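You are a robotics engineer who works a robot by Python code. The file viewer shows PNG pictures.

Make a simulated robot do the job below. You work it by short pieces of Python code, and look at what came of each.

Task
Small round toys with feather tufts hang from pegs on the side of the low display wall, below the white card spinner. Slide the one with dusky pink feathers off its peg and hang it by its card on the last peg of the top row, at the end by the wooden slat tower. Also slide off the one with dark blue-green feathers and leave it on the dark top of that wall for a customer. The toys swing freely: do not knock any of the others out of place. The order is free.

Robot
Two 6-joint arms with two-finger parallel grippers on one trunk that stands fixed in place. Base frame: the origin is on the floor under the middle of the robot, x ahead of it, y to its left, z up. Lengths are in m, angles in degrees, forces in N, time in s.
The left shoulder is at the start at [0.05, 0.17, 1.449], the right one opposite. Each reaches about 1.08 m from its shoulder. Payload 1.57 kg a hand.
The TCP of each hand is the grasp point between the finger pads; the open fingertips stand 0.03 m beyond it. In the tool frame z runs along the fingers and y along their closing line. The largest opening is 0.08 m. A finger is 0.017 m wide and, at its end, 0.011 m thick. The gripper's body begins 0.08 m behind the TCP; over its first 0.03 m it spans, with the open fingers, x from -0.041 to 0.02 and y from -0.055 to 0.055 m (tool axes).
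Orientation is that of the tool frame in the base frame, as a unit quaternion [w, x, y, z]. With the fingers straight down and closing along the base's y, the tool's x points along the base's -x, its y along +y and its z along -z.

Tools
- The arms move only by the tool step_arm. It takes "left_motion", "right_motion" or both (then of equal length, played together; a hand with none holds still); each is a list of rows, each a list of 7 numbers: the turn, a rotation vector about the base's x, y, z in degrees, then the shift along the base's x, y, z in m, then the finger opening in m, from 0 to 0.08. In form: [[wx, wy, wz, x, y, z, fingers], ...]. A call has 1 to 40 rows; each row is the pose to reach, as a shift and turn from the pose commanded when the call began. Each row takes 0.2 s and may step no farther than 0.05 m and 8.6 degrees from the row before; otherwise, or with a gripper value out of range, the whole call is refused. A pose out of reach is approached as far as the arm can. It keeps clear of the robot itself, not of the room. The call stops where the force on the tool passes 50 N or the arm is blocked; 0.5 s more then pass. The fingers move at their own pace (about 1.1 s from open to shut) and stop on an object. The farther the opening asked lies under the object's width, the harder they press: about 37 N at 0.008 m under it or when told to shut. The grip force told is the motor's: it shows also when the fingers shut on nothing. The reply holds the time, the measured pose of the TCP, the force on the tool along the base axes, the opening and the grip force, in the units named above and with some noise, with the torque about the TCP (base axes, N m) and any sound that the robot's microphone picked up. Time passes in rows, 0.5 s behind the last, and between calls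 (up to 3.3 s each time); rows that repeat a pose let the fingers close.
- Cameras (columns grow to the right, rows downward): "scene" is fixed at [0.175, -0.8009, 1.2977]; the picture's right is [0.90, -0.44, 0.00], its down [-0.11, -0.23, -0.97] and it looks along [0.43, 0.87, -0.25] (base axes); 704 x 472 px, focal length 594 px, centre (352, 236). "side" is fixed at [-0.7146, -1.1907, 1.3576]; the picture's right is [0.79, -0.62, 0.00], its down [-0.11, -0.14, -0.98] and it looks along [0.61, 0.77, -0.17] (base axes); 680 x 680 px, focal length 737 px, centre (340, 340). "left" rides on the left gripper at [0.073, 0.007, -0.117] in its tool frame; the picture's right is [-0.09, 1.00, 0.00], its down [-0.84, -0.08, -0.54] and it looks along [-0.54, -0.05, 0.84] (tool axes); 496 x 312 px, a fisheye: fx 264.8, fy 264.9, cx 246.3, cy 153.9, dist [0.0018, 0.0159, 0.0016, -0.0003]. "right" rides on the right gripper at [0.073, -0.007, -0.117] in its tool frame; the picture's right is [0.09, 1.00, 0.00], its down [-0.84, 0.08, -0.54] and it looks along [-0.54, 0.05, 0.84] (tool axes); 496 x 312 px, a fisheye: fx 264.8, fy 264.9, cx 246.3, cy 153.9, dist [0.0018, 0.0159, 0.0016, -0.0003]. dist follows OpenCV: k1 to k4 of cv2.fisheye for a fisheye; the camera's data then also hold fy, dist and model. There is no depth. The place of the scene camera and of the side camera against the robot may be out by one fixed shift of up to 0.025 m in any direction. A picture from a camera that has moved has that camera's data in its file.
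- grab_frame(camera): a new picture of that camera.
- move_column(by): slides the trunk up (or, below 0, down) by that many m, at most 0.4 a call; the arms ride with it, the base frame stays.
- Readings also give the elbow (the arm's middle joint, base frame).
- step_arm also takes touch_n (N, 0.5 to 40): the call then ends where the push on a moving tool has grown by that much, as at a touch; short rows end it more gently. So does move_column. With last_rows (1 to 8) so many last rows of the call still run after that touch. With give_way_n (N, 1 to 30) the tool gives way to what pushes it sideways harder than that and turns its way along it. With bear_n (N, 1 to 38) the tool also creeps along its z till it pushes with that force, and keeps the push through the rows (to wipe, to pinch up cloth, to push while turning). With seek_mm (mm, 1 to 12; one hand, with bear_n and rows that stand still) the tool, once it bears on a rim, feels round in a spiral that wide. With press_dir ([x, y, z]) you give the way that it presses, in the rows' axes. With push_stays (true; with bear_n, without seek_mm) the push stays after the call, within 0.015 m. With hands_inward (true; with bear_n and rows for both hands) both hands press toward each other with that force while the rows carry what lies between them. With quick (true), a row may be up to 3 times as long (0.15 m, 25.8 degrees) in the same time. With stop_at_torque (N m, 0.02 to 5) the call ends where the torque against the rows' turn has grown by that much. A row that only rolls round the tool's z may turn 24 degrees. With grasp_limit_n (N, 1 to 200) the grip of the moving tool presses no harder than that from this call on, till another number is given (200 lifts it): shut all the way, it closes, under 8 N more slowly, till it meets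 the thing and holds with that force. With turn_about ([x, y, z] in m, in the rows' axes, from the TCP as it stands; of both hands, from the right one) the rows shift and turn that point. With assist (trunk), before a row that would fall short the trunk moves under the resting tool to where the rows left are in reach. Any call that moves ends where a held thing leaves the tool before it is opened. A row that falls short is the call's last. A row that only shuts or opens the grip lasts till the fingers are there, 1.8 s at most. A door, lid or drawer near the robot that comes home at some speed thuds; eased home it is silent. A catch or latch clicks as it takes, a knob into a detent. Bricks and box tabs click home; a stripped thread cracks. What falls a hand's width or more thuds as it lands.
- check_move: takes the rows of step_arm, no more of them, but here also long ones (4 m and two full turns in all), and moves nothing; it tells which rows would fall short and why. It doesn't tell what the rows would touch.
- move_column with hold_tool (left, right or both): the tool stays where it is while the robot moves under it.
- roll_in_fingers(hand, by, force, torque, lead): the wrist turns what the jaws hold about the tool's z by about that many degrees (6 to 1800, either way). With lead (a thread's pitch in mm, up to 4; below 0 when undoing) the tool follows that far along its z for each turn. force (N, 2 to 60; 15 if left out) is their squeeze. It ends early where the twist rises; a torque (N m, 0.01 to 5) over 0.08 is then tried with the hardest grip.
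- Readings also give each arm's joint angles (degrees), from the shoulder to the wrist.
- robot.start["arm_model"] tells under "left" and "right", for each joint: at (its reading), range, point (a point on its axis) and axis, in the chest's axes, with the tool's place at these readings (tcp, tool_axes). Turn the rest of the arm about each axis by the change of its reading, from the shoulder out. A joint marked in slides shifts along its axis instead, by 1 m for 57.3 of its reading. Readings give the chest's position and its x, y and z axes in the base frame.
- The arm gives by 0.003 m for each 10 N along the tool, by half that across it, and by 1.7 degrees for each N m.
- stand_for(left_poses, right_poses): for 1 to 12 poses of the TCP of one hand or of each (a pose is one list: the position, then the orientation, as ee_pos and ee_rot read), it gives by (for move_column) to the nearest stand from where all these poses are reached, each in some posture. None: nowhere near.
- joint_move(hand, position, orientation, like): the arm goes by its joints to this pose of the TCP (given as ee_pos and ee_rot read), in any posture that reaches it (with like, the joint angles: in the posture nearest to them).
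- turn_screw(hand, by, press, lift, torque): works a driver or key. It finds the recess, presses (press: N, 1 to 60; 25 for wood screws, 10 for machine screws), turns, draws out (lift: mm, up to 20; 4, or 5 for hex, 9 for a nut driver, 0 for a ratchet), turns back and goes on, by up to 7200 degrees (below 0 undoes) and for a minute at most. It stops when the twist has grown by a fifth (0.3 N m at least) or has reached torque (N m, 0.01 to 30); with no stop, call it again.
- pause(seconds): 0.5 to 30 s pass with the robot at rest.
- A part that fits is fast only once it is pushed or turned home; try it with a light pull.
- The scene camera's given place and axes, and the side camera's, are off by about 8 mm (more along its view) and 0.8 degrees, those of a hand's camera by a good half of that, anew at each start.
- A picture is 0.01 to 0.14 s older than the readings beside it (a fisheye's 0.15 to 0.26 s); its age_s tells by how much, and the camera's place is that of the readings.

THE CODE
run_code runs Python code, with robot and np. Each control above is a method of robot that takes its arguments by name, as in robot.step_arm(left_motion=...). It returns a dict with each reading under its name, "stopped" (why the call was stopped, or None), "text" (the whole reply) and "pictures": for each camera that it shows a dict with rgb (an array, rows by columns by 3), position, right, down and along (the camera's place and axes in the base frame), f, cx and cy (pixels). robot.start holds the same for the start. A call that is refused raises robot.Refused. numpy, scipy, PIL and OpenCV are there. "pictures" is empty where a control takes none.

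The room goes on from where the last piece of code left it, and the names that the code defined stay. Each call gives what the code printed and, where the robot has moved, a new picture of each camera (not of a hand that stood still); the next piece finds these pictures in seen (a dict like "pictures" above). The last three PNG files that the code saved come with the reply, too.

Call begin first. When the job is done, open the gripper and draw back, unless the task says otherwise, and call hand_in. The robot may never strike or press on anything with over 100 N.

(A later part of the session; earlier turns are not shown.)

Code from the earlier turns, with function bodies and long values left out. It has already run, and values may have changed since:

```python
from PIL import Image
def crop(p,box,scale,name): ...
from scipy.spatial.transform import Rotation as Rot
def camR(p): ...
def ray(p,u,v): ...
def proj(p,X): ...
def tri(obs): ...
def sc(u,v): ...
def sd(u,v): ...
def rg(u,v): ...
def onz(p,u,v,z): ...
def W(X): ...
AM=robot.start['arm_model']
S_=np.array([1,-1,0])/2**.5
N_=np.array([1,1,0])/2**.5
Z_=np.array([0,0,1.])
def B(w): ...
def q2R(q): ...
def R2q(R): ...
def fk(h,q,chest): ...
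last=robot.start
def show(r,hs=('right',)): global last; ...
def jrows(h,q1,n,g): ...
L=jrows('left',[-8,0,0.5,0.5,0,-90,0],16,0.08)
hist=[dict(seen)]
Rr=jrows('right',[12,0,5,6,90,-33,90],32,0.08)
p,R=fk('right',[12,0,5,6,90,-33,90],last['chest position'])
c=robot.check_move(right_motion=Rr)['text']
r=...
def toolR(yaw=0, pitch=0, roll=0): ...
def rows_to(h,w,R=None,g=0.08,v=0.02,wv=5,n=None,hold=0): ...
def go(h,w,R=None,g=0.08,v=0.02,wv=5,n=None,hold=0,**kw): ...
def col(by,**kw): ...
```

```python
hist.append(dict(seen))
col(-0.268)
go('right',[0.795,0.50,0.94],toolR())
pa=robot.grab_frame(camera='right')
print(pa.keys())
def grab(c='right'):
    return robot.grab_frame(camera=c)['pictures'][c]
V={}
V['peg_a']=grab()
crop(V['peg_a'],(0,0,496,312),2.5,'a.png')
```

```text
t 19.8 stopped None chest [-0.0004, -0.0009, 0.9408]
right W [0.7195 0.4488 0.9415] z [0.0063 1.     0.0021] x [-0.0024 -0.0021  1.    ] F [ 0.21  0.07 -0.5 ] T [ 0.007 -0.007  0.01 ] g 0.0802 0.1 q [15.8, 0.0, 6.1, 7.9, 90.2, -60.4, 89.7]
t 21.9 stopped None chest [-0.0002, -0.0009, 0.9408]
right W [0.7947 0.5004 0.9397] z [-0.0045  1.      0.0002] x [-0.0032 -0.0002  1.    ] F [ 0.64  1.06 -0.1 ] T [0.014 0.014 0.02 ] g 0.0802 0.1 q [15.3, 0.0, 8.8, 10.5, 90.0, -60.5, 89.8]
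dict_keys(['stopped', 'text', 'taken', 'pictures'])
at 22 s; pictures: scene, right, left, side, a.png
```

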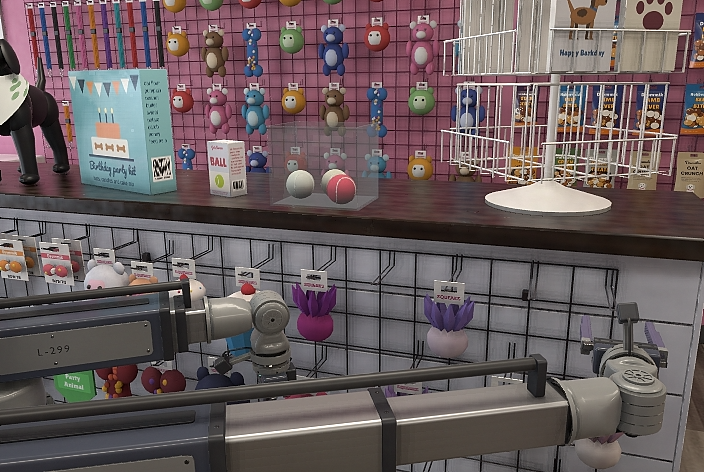

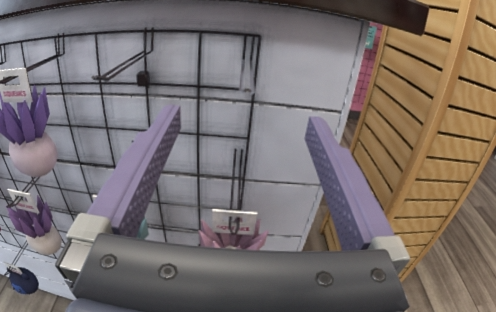

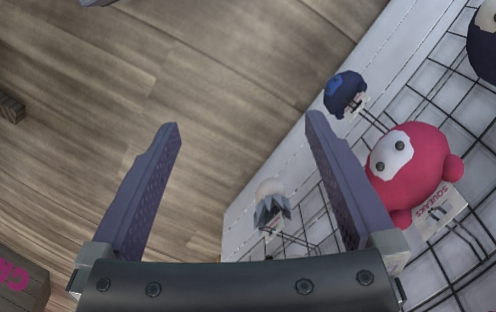

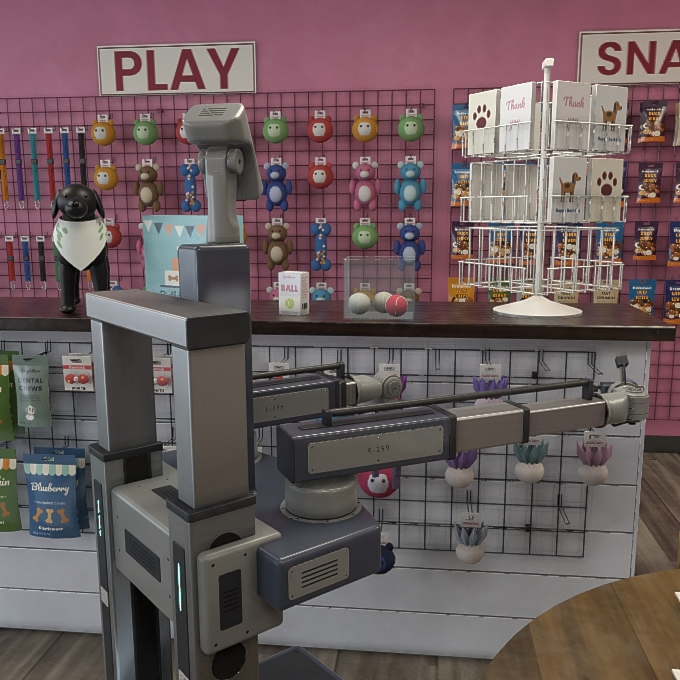

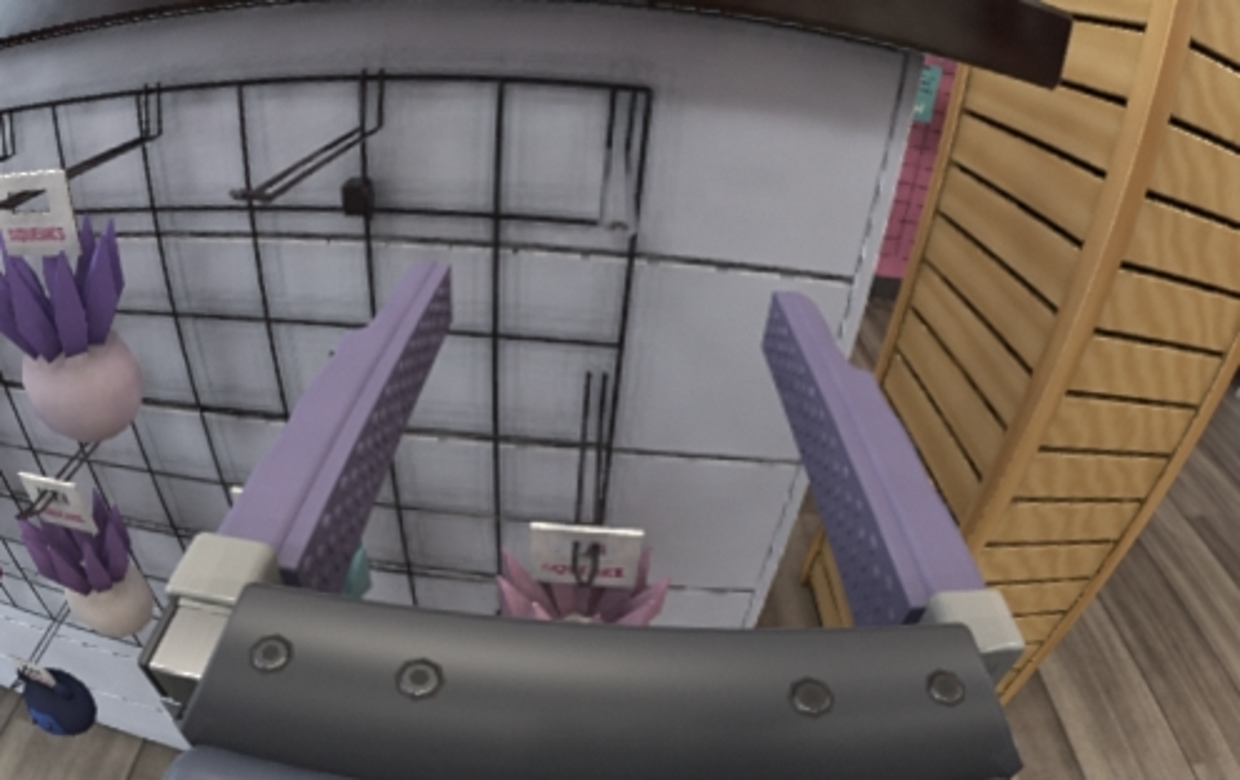

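```python
def grabavg(c='right',n=3):
    robot.pause(seconds=0.5)
    ps=[grab(c) for _ in range(n)]
    p=dict(ps[-1]); p['rgb']=np.mean([q['rgb'] for q in ps],0).round().astype(np.uint8)
    for k in ('position','right','down','along'): p[k]=np.mean([q[k] for q in ps],0)
    p['tcp']=np.array(last[c+'_ee_pos']); p['rot']=np.array(last[c+'_ee_rot'])
    return p
from PIL import ImageDraw
def tile(items,name,scale=6,cols=2,grid=10):
    ims=[]
    for p,box,*marks in items:
        box=[int(round(b)) for b in box]
        im=Image.fromarray(p['rgb']).crop(box); im=im.resize((im.width*scale,im.height*scale),Image.BICUBIC)
        d=ImageDraw.Draw(im)
        for u in range((box[0]//grid+1)*grid,box[2],grid):
            x=(u-box[0]+.5)*scale; d.line([x,0,x,6],fill=(255,255,0)); d.text((x-8,7),str(u),fill=(255,255,0))
        for v in range((box[1]//grid+1)*grid,box[3],grid):
            y=(v-box[1]+.5)*scale; d.line([0,y,6,y],fill=(255,255,0)); d.text((8,y-5),str(v),fill=(255,255,0))
        for m in marks:
            for uv in np.atleast_2d(m):
                x=(uv[0]-box[0]+.5)*scale;y=(uv[1]-box[1]+.5)*scale; d.ellipse([x-2,y-2,x+2,y+2],fill=(0,255,0))
        ims.append(im)
    w=max(i.width for i in ims);h=max(i.height for i in ims)
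    out=Image.new('RGB',(w*cols,h*((len(ims)+cols-1)//cols)))
    for k,i in enumerate(ims): out.paste(i,((k%cols)*w,(k//cols)*h))
    out.save(name); return [(list(map(lambda b:int(round(b)),it[1][:2])),((k%cols)*w,(k//cols)*h)) for k,it in enumerate(items)]
go('right',[0.86,0.52,0.94],toolR()); V['p1']=grabavg()
go('right',[0.70,0.52,0.94],toolR()); V['p2']=grabavg()
col(-0.045)
V['p3']=grabavg()
go('right',[0.86,0.52,0.895],toolR()); V['p4']=grabavg()
its=[]
for k in ['p1','p2','p3','p4']:
    c=proj(V[k],B([0.797,0.62,0.935])); its.append((V[k],(c[0]-65,c[1]-45,c[0]+65,c[1]+45)))
print(tile(its,'a.png',5))
```

```text
t 23.4 stopped None chest [-0.0002, -0.001, 0.9408]
right W [0.8608 0.5197 0.9394] z [ 0.0031  1.     -0.0018] x [-0.0008  0.0018  1.    ] F [ 0.64  0.92 -0.2 ] T [-0.042  0.     0.01 ] g 0.0802 0.0 q [16.4, 0.0, 10.7, 12.3, 89.9, -61.2, 89.9]
t 27.6 stopped None chest [-0.0003, -0.0008, 0.9408]
right W [0.7012 0.5207 0.9408] z [0.0063 1.     0.0064] x [ 0.008  -0.0064  0.9999] F [ 0.71  0.   -0.5 ] T [-0.007 -0.007  0.   ] g 0.0802 0.0 q [9.7, 0.0, 6.8, 8.4, 90.4, -54.4, 90.1]
t 29.2 stopped None chest [0.0005, -0.0003, 0.8973]
right W [0.7005 0.5209 0.896 ] z [0.005  1.     0.0032] x [ 0.0078 -0.0033  1.    ] F [-0.14 -0.99  0.  ] T [-0.021  0.007  0.   ] g 0.0802 0.1 q [9.7, 0.0, 6.8, 8.5, 90.2, -54.4, 90.3]
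t 33.0 stopped None chest [0.0007, -0.0001, 0.8957]
right W [0.8608 0.5214 0.8954] z [-0.0045  1.      0.0013] x [-0.0005 -0.0013  1.    ] F [-0.14  0.    1.1 ] T [ 0.028 -0.014  0.04 ] g 0.0802 0.1 q [16.4, 0.0, 10.8, 12.3, 90.0, -61.7, 89.9]
[([107, 42], (0, 0)), ([281, 61], (650, 0)), ([293, 14], (0, 450)), ([107, -7], (650, 450))]
at 34 s; pictures: scene, right, left, side, a.png
```

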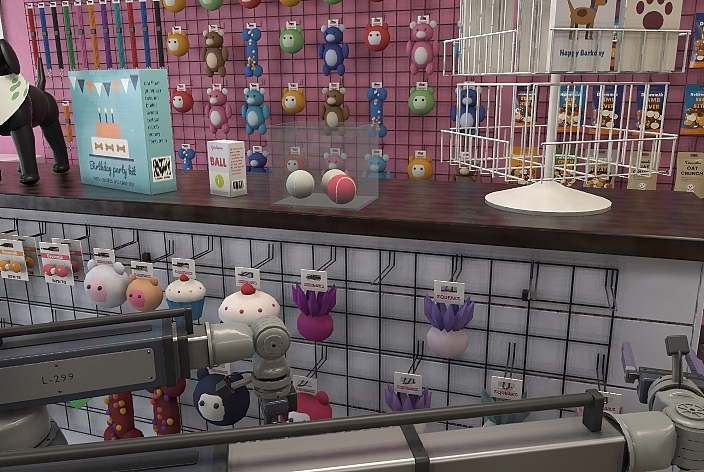

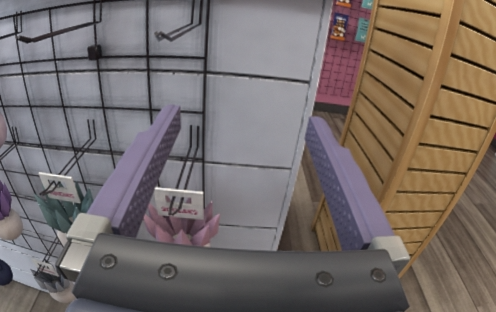

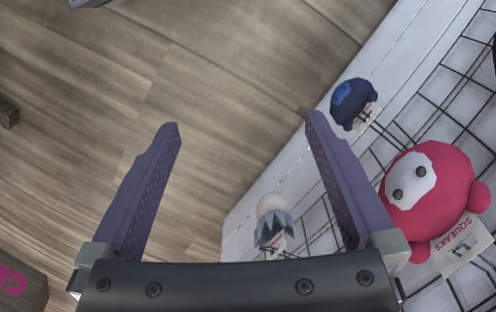

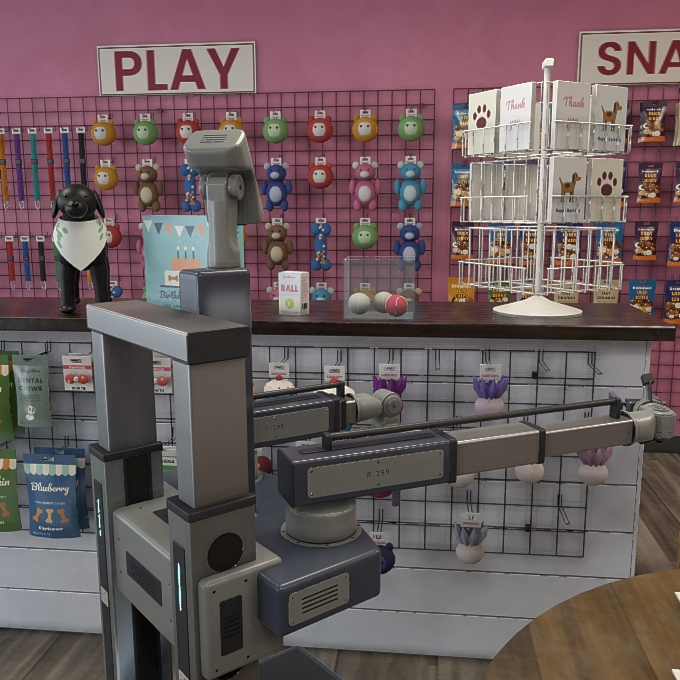

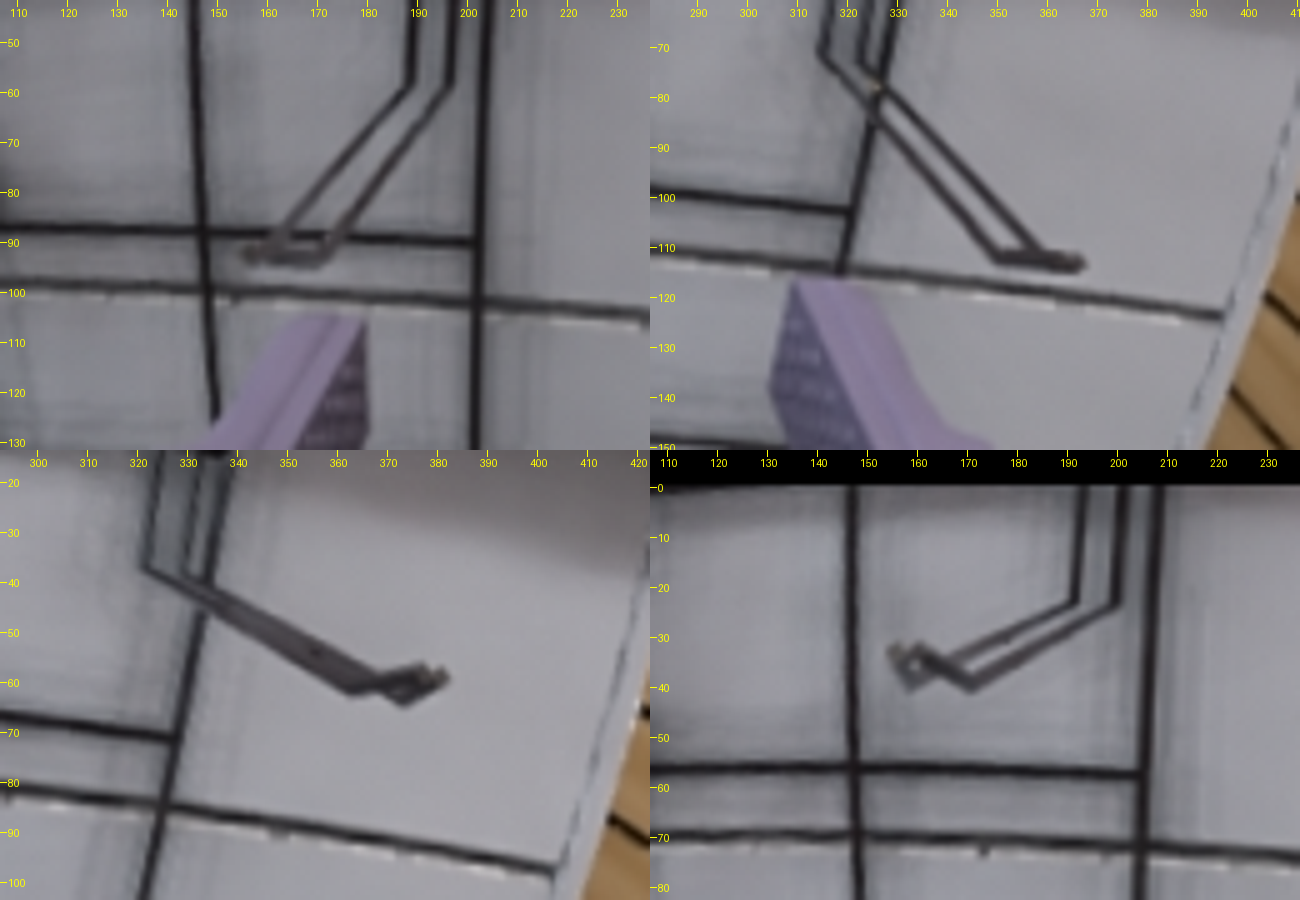

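```python
def T(k,box,org,x,y,sc_=5): return (V[k],box[0]+(x-org[0])/sc_-.5,box[1]+(y-org[1])/sc_-.5)
f1=lambda x,y:T('p1',(107,42),(0,0),x,y); f2=lambda x,y:T('p2',(281,61),(650,0),x,y)
f3=lambda x,y:T('p3',(293,14),(0,450),x,y); f4=lambda x,y:T('p4',(107,-7),(650,450),x,y)
pegobs={'rootL':[f1(412,85),f2(822,52),f3(146,568),f4(1075,601)],
'rootR':[f1(450,85),f2(861,62),f3(186,574),f4(1117,604)],
'bendL':[f1(268,258),f2(998,258),f3(352,691),f4(912,684)],
'bendR':[f1(320,262),f2(1050,262),f3(404,700),f4(971,686)],
'tipL':[f1(247,254),f2(1057,260),f3(420,671),f4(896,651)],
'tipR':[f1(275,253),f2(1080,264),f3(443,677),f4(922,652)]}
for k,o in pegobs.items():
    X,e=tri(o); print(k,W(X),e)
go('right',[0.86,0.50,0.895],toolR())
col(-0.135)
V['k1']=grabavg()
go('right',[0.797,0.51,0.76],toolR()); V['k2']=grabavg()
go('right',[0.715,0.51,0.76],toolR()); V['k3']=grabavg()
its=[]
for k in ['k1','k2','k3']:
    c=proj(V[k],B([0.797,0.61,0.75])); its.append((V[k],(c[0]-65,c[1]-45,c[0]+65,c[1]+45)))
c=proj(V['k3'],B([0.632,0.61,0.75])); its.append((V['k3'],(c[0]-65,c[1]-45,c[0]+65,c[1]+45)))
print(tile(its,'a.png',5))
crop(V['k2'],(0,0,496,312),2.5,'b.png')
```

```text
rootL [0.792  0.725  0.9382] [1.4, 1.0, 0.4, 0.6]
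rootR [0.8021 0.7237 0.9382] [0.9, 0.4, 0.6, 0.8]
bendL [0.7924 0.5993 0.9367] [0.5, 0.4, 0.1, 0.2]
bendR [0.8017 0.5985 0.937 ] [0.8, 1.0, 0.2, 0.4]
tipL [0.7947 0.5828 0.944 ] [1.1, 0.4, 0.3, 0.7]
tipR [0.7989 0.5828 0.944 ] [0.7, 0.3, 0.3, 0.4]
t 34.6 stopped None chest [0.0007, -0.0001, 0.8957]
right W [0.8608 0.498  0.8949] z [-0.0058  1.     -0.0018] x [-0.0008  0.0018  1.    ] F [-1.2   0.35  0.2 ] T [0.014 0.014 0.   ] g 0.0802 0.1 q [17.8, 0.0, 10.5, 12.0, 89.9, -63.1, 90.0]
t 36.7 stopped None chest [-0.0003, -0.0008, 0.7602]
right W [0.8592 0.498  0.759 ] z [-0.0013  1.     -0.0022] x [-0.0052  0.0022  1.    ] F [-0.78  0.21 -0.5 ] T [-0.028  0.014 -0.02 ] g 0.0802 0.0 q [17.7, 0.0, 10.4, 12.0, 89.9, -62.7, 89.8]
t 38.8 stopped None chest [-0.0003, -0.0007, 0.7601]
right W [0.7982 0.5098 0.7606] z [0.0018 1.     0.0002] x [-0.0032 -0.0002  1.    ] F [-0.49 -0.35 -0.3 ] T [ 0.    -0.014  0.   ] g 0.0802 0.2 q [14.7, 0.0, 9.1, 10.6, 90.0, -59.7, 89.7]
t 41.0 stopped None chest [-0.0004, -0.0007, 0.7601]
right W [0.7136 0.5097 0.7599] z [ 0.0031  1.     -0.0023] x [0.0055 0.0023 1.    ] F [0.28 0.28 0.1 ] T [-0.049  0.021  0.   ] g 0.0802 0.1 q [11.1, 0.0, 7.0, 8.5, 89.8, -56.1, 90.3]
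[([112, 44], (0, 0)), ([177, 54], (650, 0)), ([269, 63], (0, 450)), ([88, 49], (650, 450))]
at 42 s; pictures: scene, right, left, side, a.png, b.png
```

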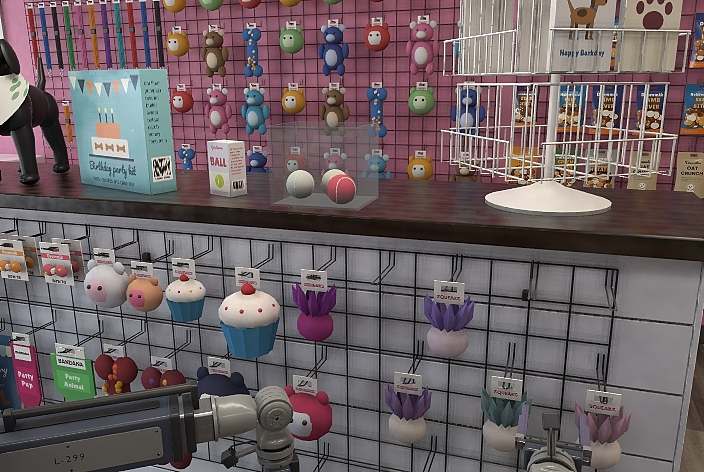

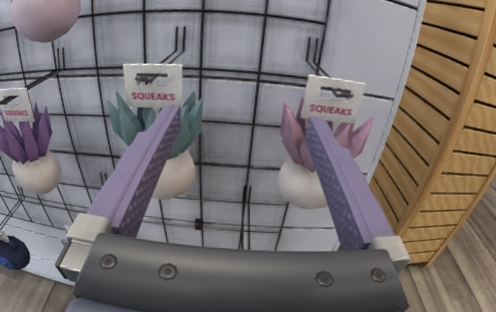

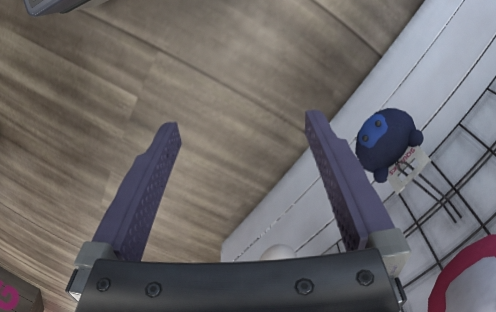

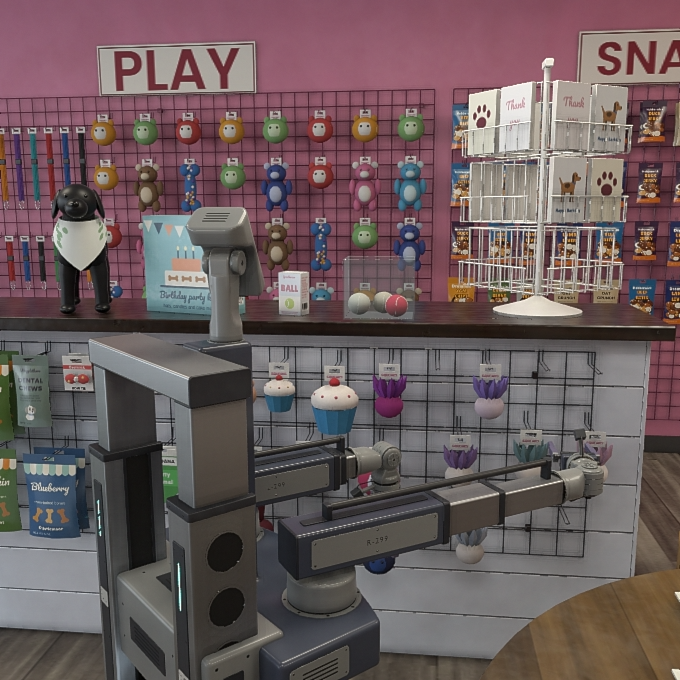

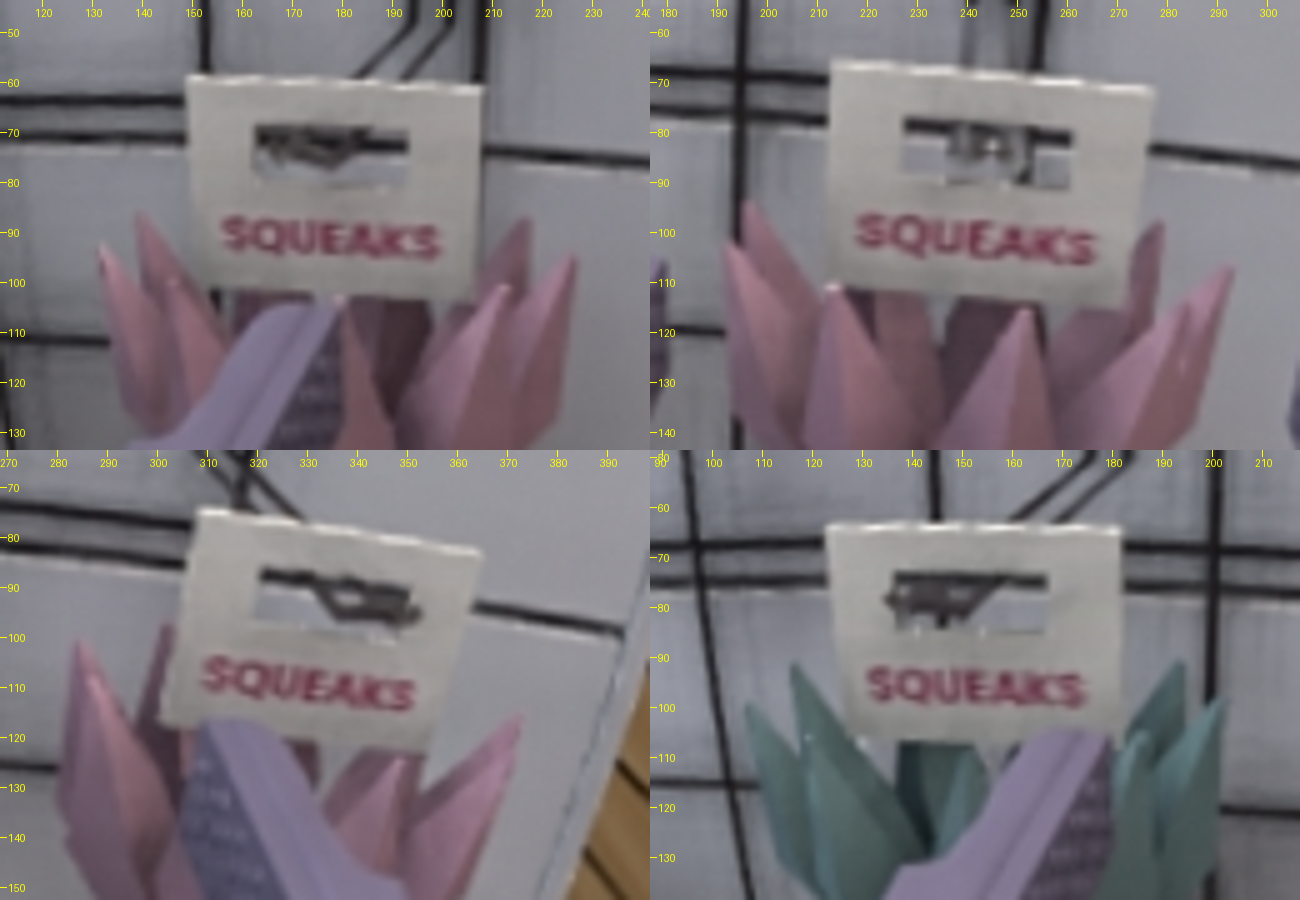

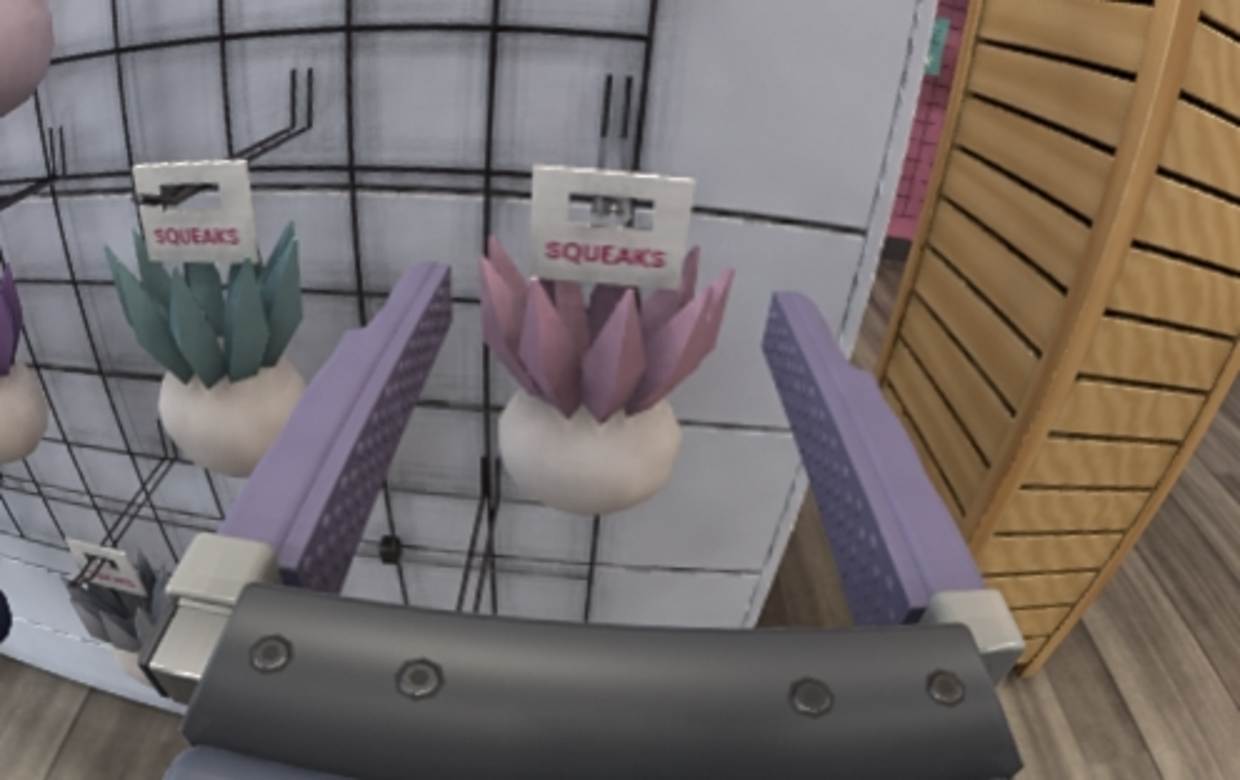

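```python
g1=lambda x,y:T('k1',(112,44),(0,0),x,y); g2=lambda x,y:T('k2',(177,54),(650,0),x,y)
g3=lambda x,y:T('k3',(269,63),(0,450),x,y); g4=lambda x,y:T('k3',(88,49),(650,450),x,y)
gb=lambda x,y:T('k2',(0,0),(0,0),x,y,2.5)
cobs={'TL':[g1(186,76),g2(832,61),g3(198,508)],'TR':[g1(483,86),g2(1155,88),g3(483,552)],
'BL':[g1(193,290),g2(826,288),g3(162,724)],'BR':[g1(476,304),g2(1128,311),g3(430,754)],
'sTL':[g1(255,124),g2(903,116),g3(261,566)],'sTR':[g1(410,129),g2(1074,130),g3(410,587)],
'sBL':[g1(255,186),g2(900,181),g3(250,626)],'sBR':[g1(408,191),g2(1069,194),g3(396,644)],
'fL1':[g1(103,243),g2(729,240),g3(80,640)],'fL2':[g1(140,213),g2(747,198),g3(168,622)],
'fL3':[g1(172,278),g2(833,285),g3(92,675)],'fR1':[g1(575,255),g2(1232,266),g3(520,714)],
'fR3':[g1(506,285),g2(1188,302),g3(400,757)],
'pegtip':[g1(280,148),g2(992,146),g3(410,612)],
'tTL':[g4(826,525),gb(133,165)],'tTR':[g4(1123,526),gb(248,159)],
}
for k,o in cobs.items():
    X,e=tri(o); print(k,W(X),e)
def toolpt(p,t): return p['tcp']+q2R(p['rot']).apply(t)
p=V['k2']
fp=[toolpt(p,[x,y,z]) for x in(.0085,-.0085) for y in (-.04,.04) for z in (0.03,0)]
print(proj(p,fp))
print(q2R(p['rot']).inv().apply(p['position']-p['tcp']))
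tile([(p,(130,90,200,170),proj(p,fp)),(p,(290,100,360,180),proj(p,fp))],'a.png',9)
tile([(p,(180,140,290,215))],'b.png',9,cols=1)
```

```text
TL [0.7686 0.616  0.7766] [0.6, 1.0, 0.5]
TR [0.8246 0.6155 0.777 ] [0.3, 0.5, 0.2]
BL [0.7691 0.6138 0.7345] [1.0, 1.5, 0.9]
BR [0.8253 0.6151 0.7344] [0.6, 0.9, 0.5]
sTL [0.7819 0.6156 0.7676] [0.3, 0.6, 0.3]
sTR [0.8116 0.6154 0.7679] [0.3, 0.6, 0.3]
sBL [0.782  0.6148 0.7559] [0.5, 0.8, 0.5]
sBR [0.8117 0.6151 0.7561] [0.5, 0.9, 0.5]
fL1 [0.7513 0.6124 0.7459] [2.1, 3.2, 4.7]
fL2 [0.7614 0.6001 0.7569] [3.1, 3.5, 3.4]
fL3 [0.762  0.6309 0.7312] [4.6, 9.1, 6.8]
fR1 [0.8435 0.6167 0.745 ] [0.4, 0.8, 0.4]
fR3 [0.8323 0.6338 0.7283] [4.5, 8.4, 5.8]
pegtip [0.7968 0.5808 0.7739] [0.6, 0.7, 0.3]
tTL [0.5981 0.622  0.7747] [0.3, 0.3]
tTR [0.6561 0.6229 0.7749] [0.2, 0.2]
[[179.7698 106.2993]
 [166.9428 128.9423]
 [309.2339 117.4353]
 [320.7215 141.7109]
 [180.4109 130.7742]
 [168.8778 156.5596]
 [303.9062 140.9778]
 [313.4675 167.9764]]
[ 0.0723 -0.0049 -0.1171]
at 42 s; pictures: a.png, b.png
```

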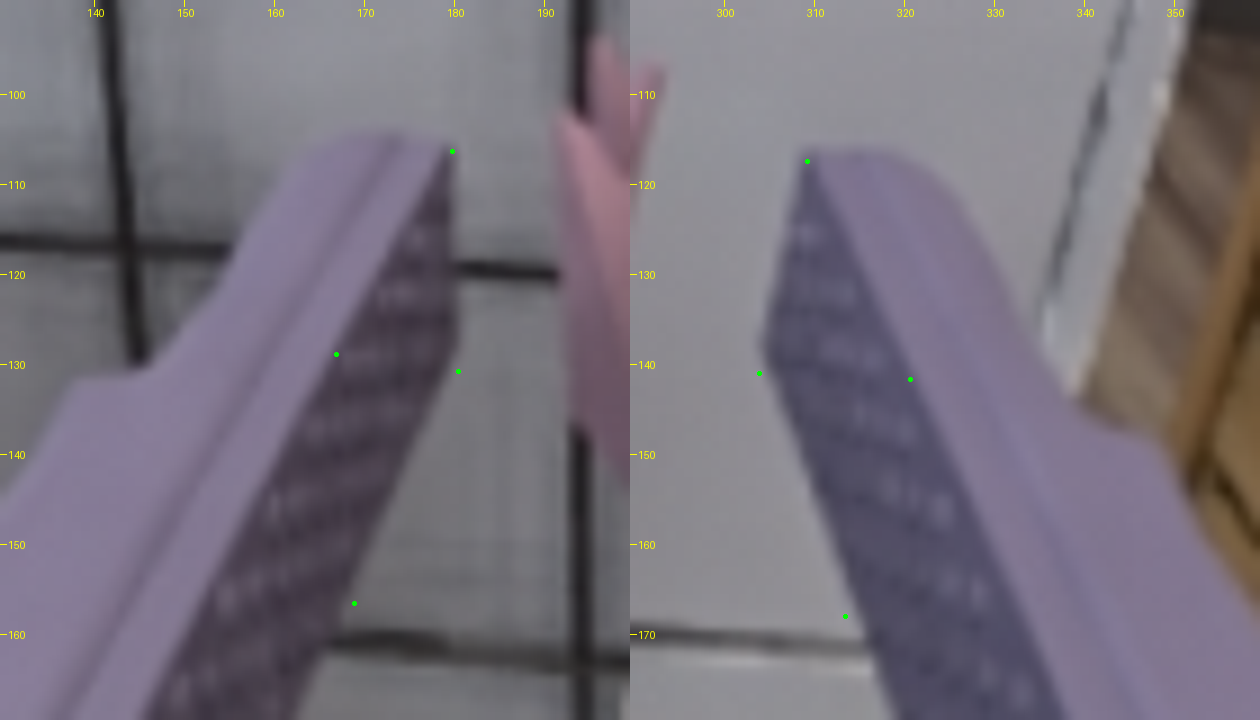

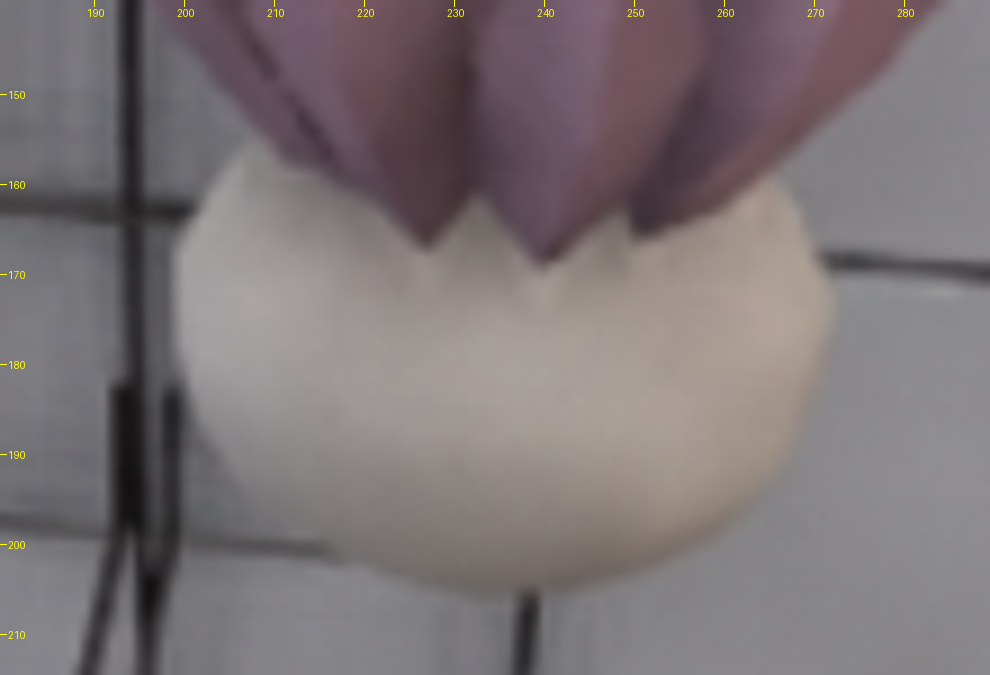

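```python
go('right',[0.7968,0.52,0.7665],toolR())
go('right',[0.7968,0.575,0.7665],toolR(),v=0.01)
V['k4']=grabavg()
def cardpts(s,n,ztop):
    return np.array([B([s+a,n,ztop-b]) for a,b in [(-.028,0),(.028,0),(-.028,.0425),(.028,.0425),(-.015,.009),(.015,.009),(-.015,.021),(.015,.021)]])
tile([(V['k4'],(150,50,350,200),proj(V['k4'],cardpts(0.7968,0.615,0.777)))],'a.png',6,cols=1)
```

```text
right hand would fall short: row 5, 6, 7 (row 5: the arm can't take that pose from this posture; short by 0.017 m and 0.0 degrees; no clear posture reaches the last pose from here; with assist the robot looks for a place from which the rows are in reach)
Traceback (most recent call last):
  File "code11", line 1, in <module>
    go('right',[0.7968,0.52,0.7665],toolR())
    ~~^^^^^^^^^^^^^^^^^^^^^^^^^^^^^^^^^^^^^^
  File "code6", line 17, in go
    if not c.startswith('every'): print(c); raise RuntimeError('reach')
                                            ^^^^^^^^^^^^^^^^^^^^^^^^^^^
RuntimeError: reach
at 42 s; pictures: scene, side
```

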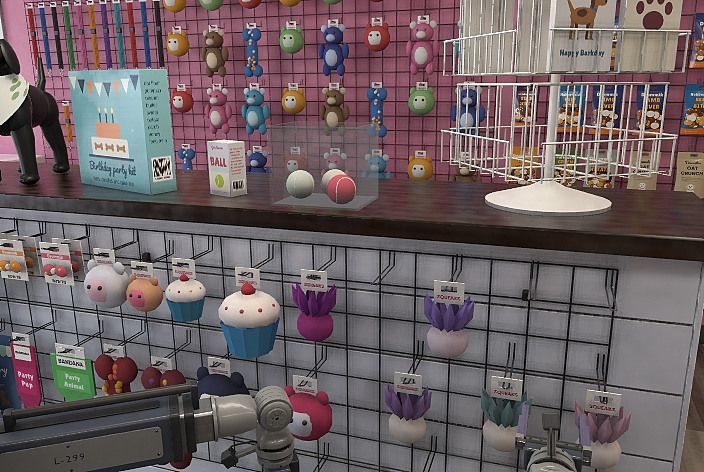

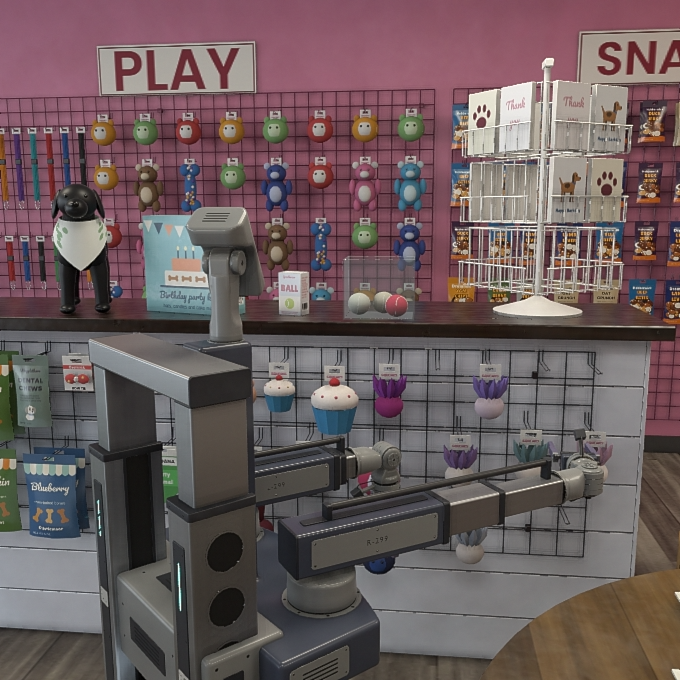

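```python
def pitch_for(z,zc=None):
    zc=last['chest position'][2] if zc is None else zc
    return float(np.degrees(np.arcsin((zc+0.0000-z)/0.22)))
def gz(s,n,z=None,g=0.08,yaw=0,**kw):
    if z is None: z=last['chest position'][2]
    return go('right',[s,n,z],toolR(yaw=yaw,pitch=pitch_for(z)),g=g,**kw)
col(0.0064)
gz(0.7968,0.52)
gz(0.7968,0.575,v=0.01)
V['k4']=grabavg()
def cardpts(s,n,ztop):
    return np.array([B([s+a,n,ztop-b]) for a,b in [(-.028,0),(.028,0),(-.028,.0425),(.028,.0425),(-.015,.009),(.015,.009),(-.015,.021),(.015,.021)]])
tile([(V['k4'],(150,50,350,200),proj(V['k4'],cardpts(0.7968,0.615,0.777)))],'a.png',6,cols=1)
```

```text
t 42.2 stopped None chest [-0.0003, 0.0007, 0.7658]
right W [0.7135 0.5093 0.7656] z [0.0005 1.     0.0014] x [ 0.0071 -0.0014  1.    ] F [-0.35  0.78  0.2 ] T [-0.021  0.021  0.03 ] g 0.0802 0.1 q [11.1, 0.0, 7.0, 8.5, 90.1, -56.1, 90.2]
t 43.9 stopped None chest [-0.0002, 0.0007, 0.7655]
right W [0.7972 0.5207 0.7658] z [-0.0027  1.     -0.0005] x [-0.0013  0.0005  1.    ] F [-0.71 -0.28 -0.2 ] T [0.007 0.007 0.   ] g 0.0802 0.0 q [14.1, 0.0, 9.2, 10.7, 90.0, -59.2, 89.9]
t 46.2 stopped None chest [-0.0002, 0.0007, 0.7655]
right W [0.7983 0.5749 0.7654] z [-0.0014  1.      0.0041] x [-0.0048 -0.0041  1.    ] F [ 0.28 -1.41  0.9 ] T [-0.021 -0.007  0.   ] g 0.0802 0.0 q [10.6, 0.0, 10.1, 11.5, 90.1, -55.7, 89.8]
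at 47 s; pictures: scene, right, left, side, a.png
```

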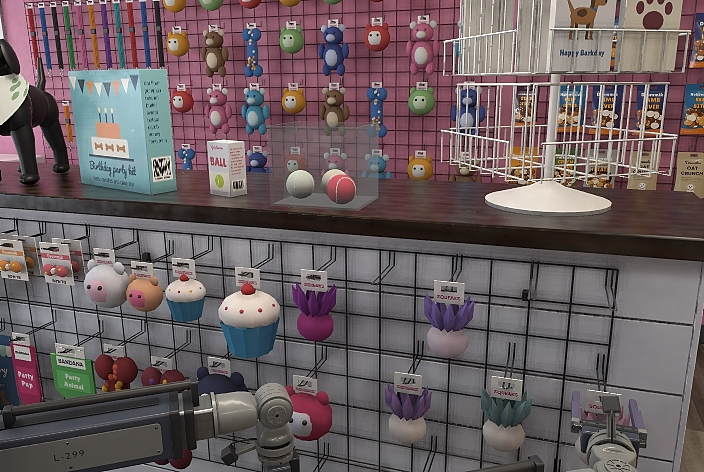

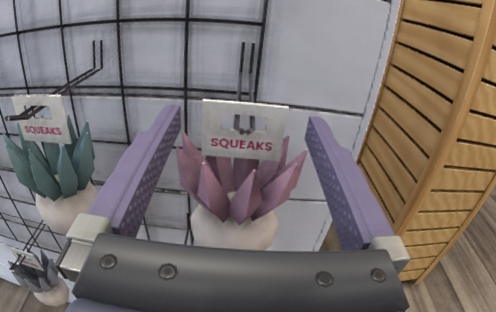

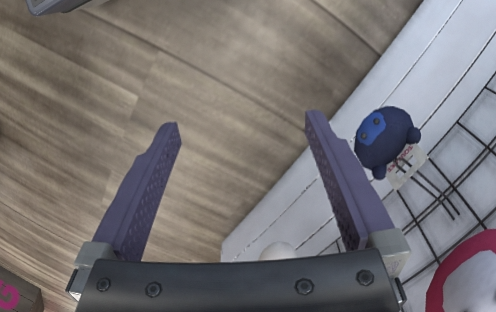

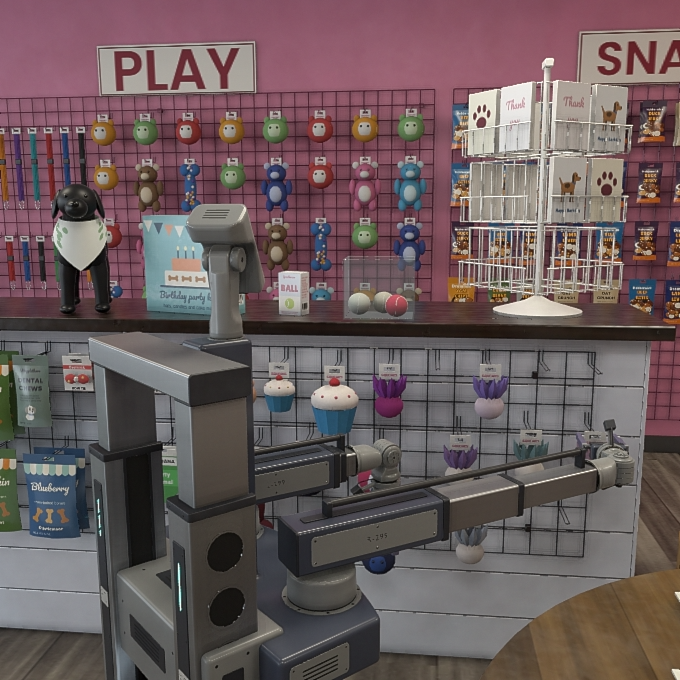

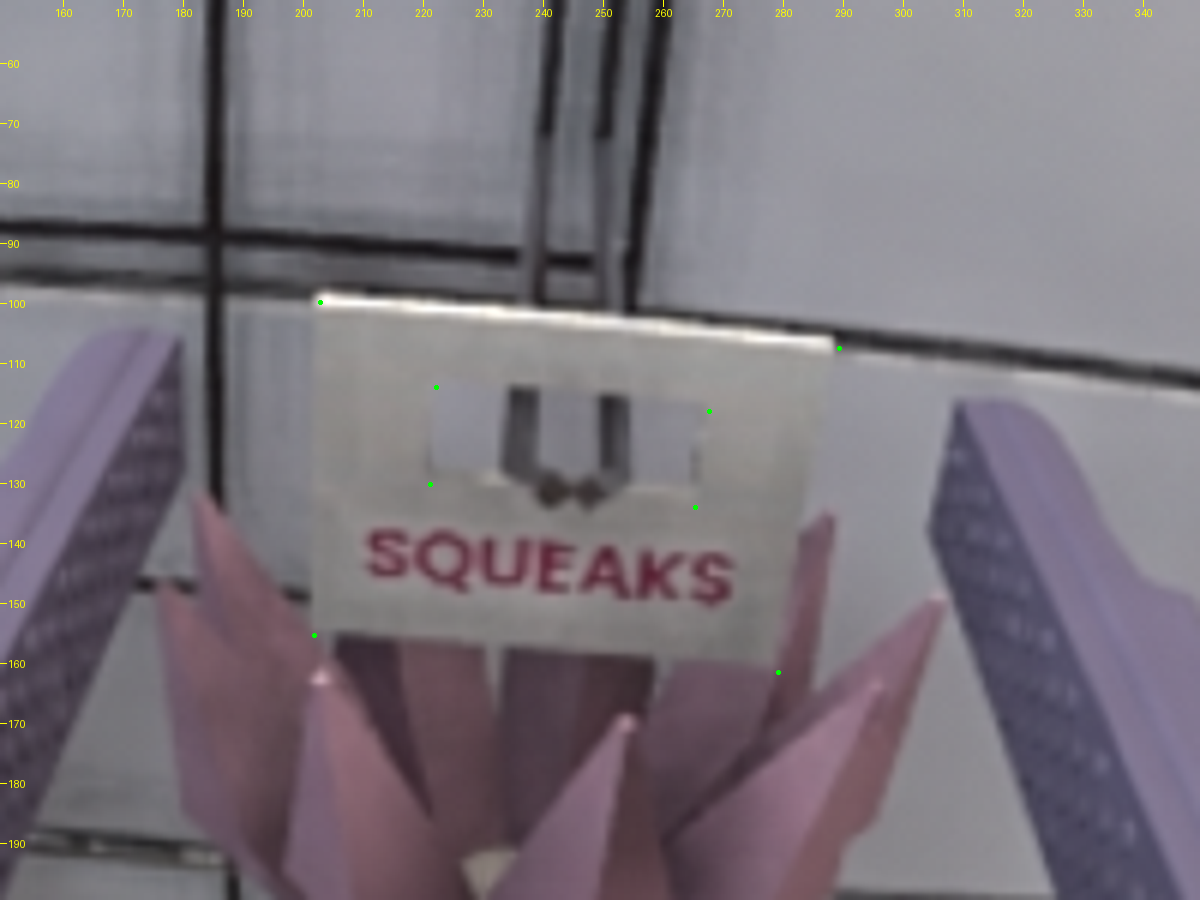

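```python
for nm,o in {'front':[(V['k4'],254,169),g2(1024,308),g1(340,296)],'fl':[(V['k4'],203,162),g2(833,285)],'fr':[(V['k4'],296,163),g2(1188,302)],'L':[(V['k4'],176.5,146),g2(729,240)],'R':[(V['k4'],306,148.5),g2(1232,266)],'tip':[(V['k4'],244.5,131.5)]+cobs['pegtip']}.items():
    X,e=tri(o); print(nm,W(X),e)
col(0.002)
gz(0.7968,0.612,v=0.006,hold=2)
V['k5']=grabavg()
tile([(V['k5'],(140,80,350,230),proj(V['k5'],cardpts(0.7968,0.615,0.777)))],'a.png',6,cols=1)
```

```text
front [0.8048 0.5876 0.7456] [0.4, 0.6, 0.3]
fl [0.7733 0.5926 0.7445] [0.6, 0.6]
fr [0.8344 0.6035 0.7422] [0.3, 0.3]
L [0.753  0.6072 0.7453] [0.8, 0.8]
R [0.8463 0.6267 0.7408] [0.3, 0.3]
tip [0.7966 0.5811 0.7739] [0.7, 0.6, 0.8, 0.0]
t 47.5 stopped None chest [-0.0001, -0.0, 0.7671]
right W [0.7975 0.5746 0.7671] z [-0.004   1.     -0.0011] x [-0.0026  0.0011  1.    ] F [-0.28  0.14 -0.3 ] T [ 0.028 -0.028  0.   ] g 0.0802 0.1 q [10.6, 0.0, 10.1, 11.5, 90.0, -55.7, 89.9]
t 50.4 stopped None chest [-0.0001, -0.0, 0.7671]
right W [0.7965 0.6115 0.768 ] z [ 0.0063  1.     -0.0005] x [-0.0013  0.0005  1.    ] F [-0.07 -0.78 -0.3 ] T [-0.021  0.007 -0.03 ] g 0.0802 0.1 q [8.3, 0.0, 10.7, 12.1, 90.1, -52.9, 89.8]
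at 51 s; pictures: scene, right, side, a.png
```

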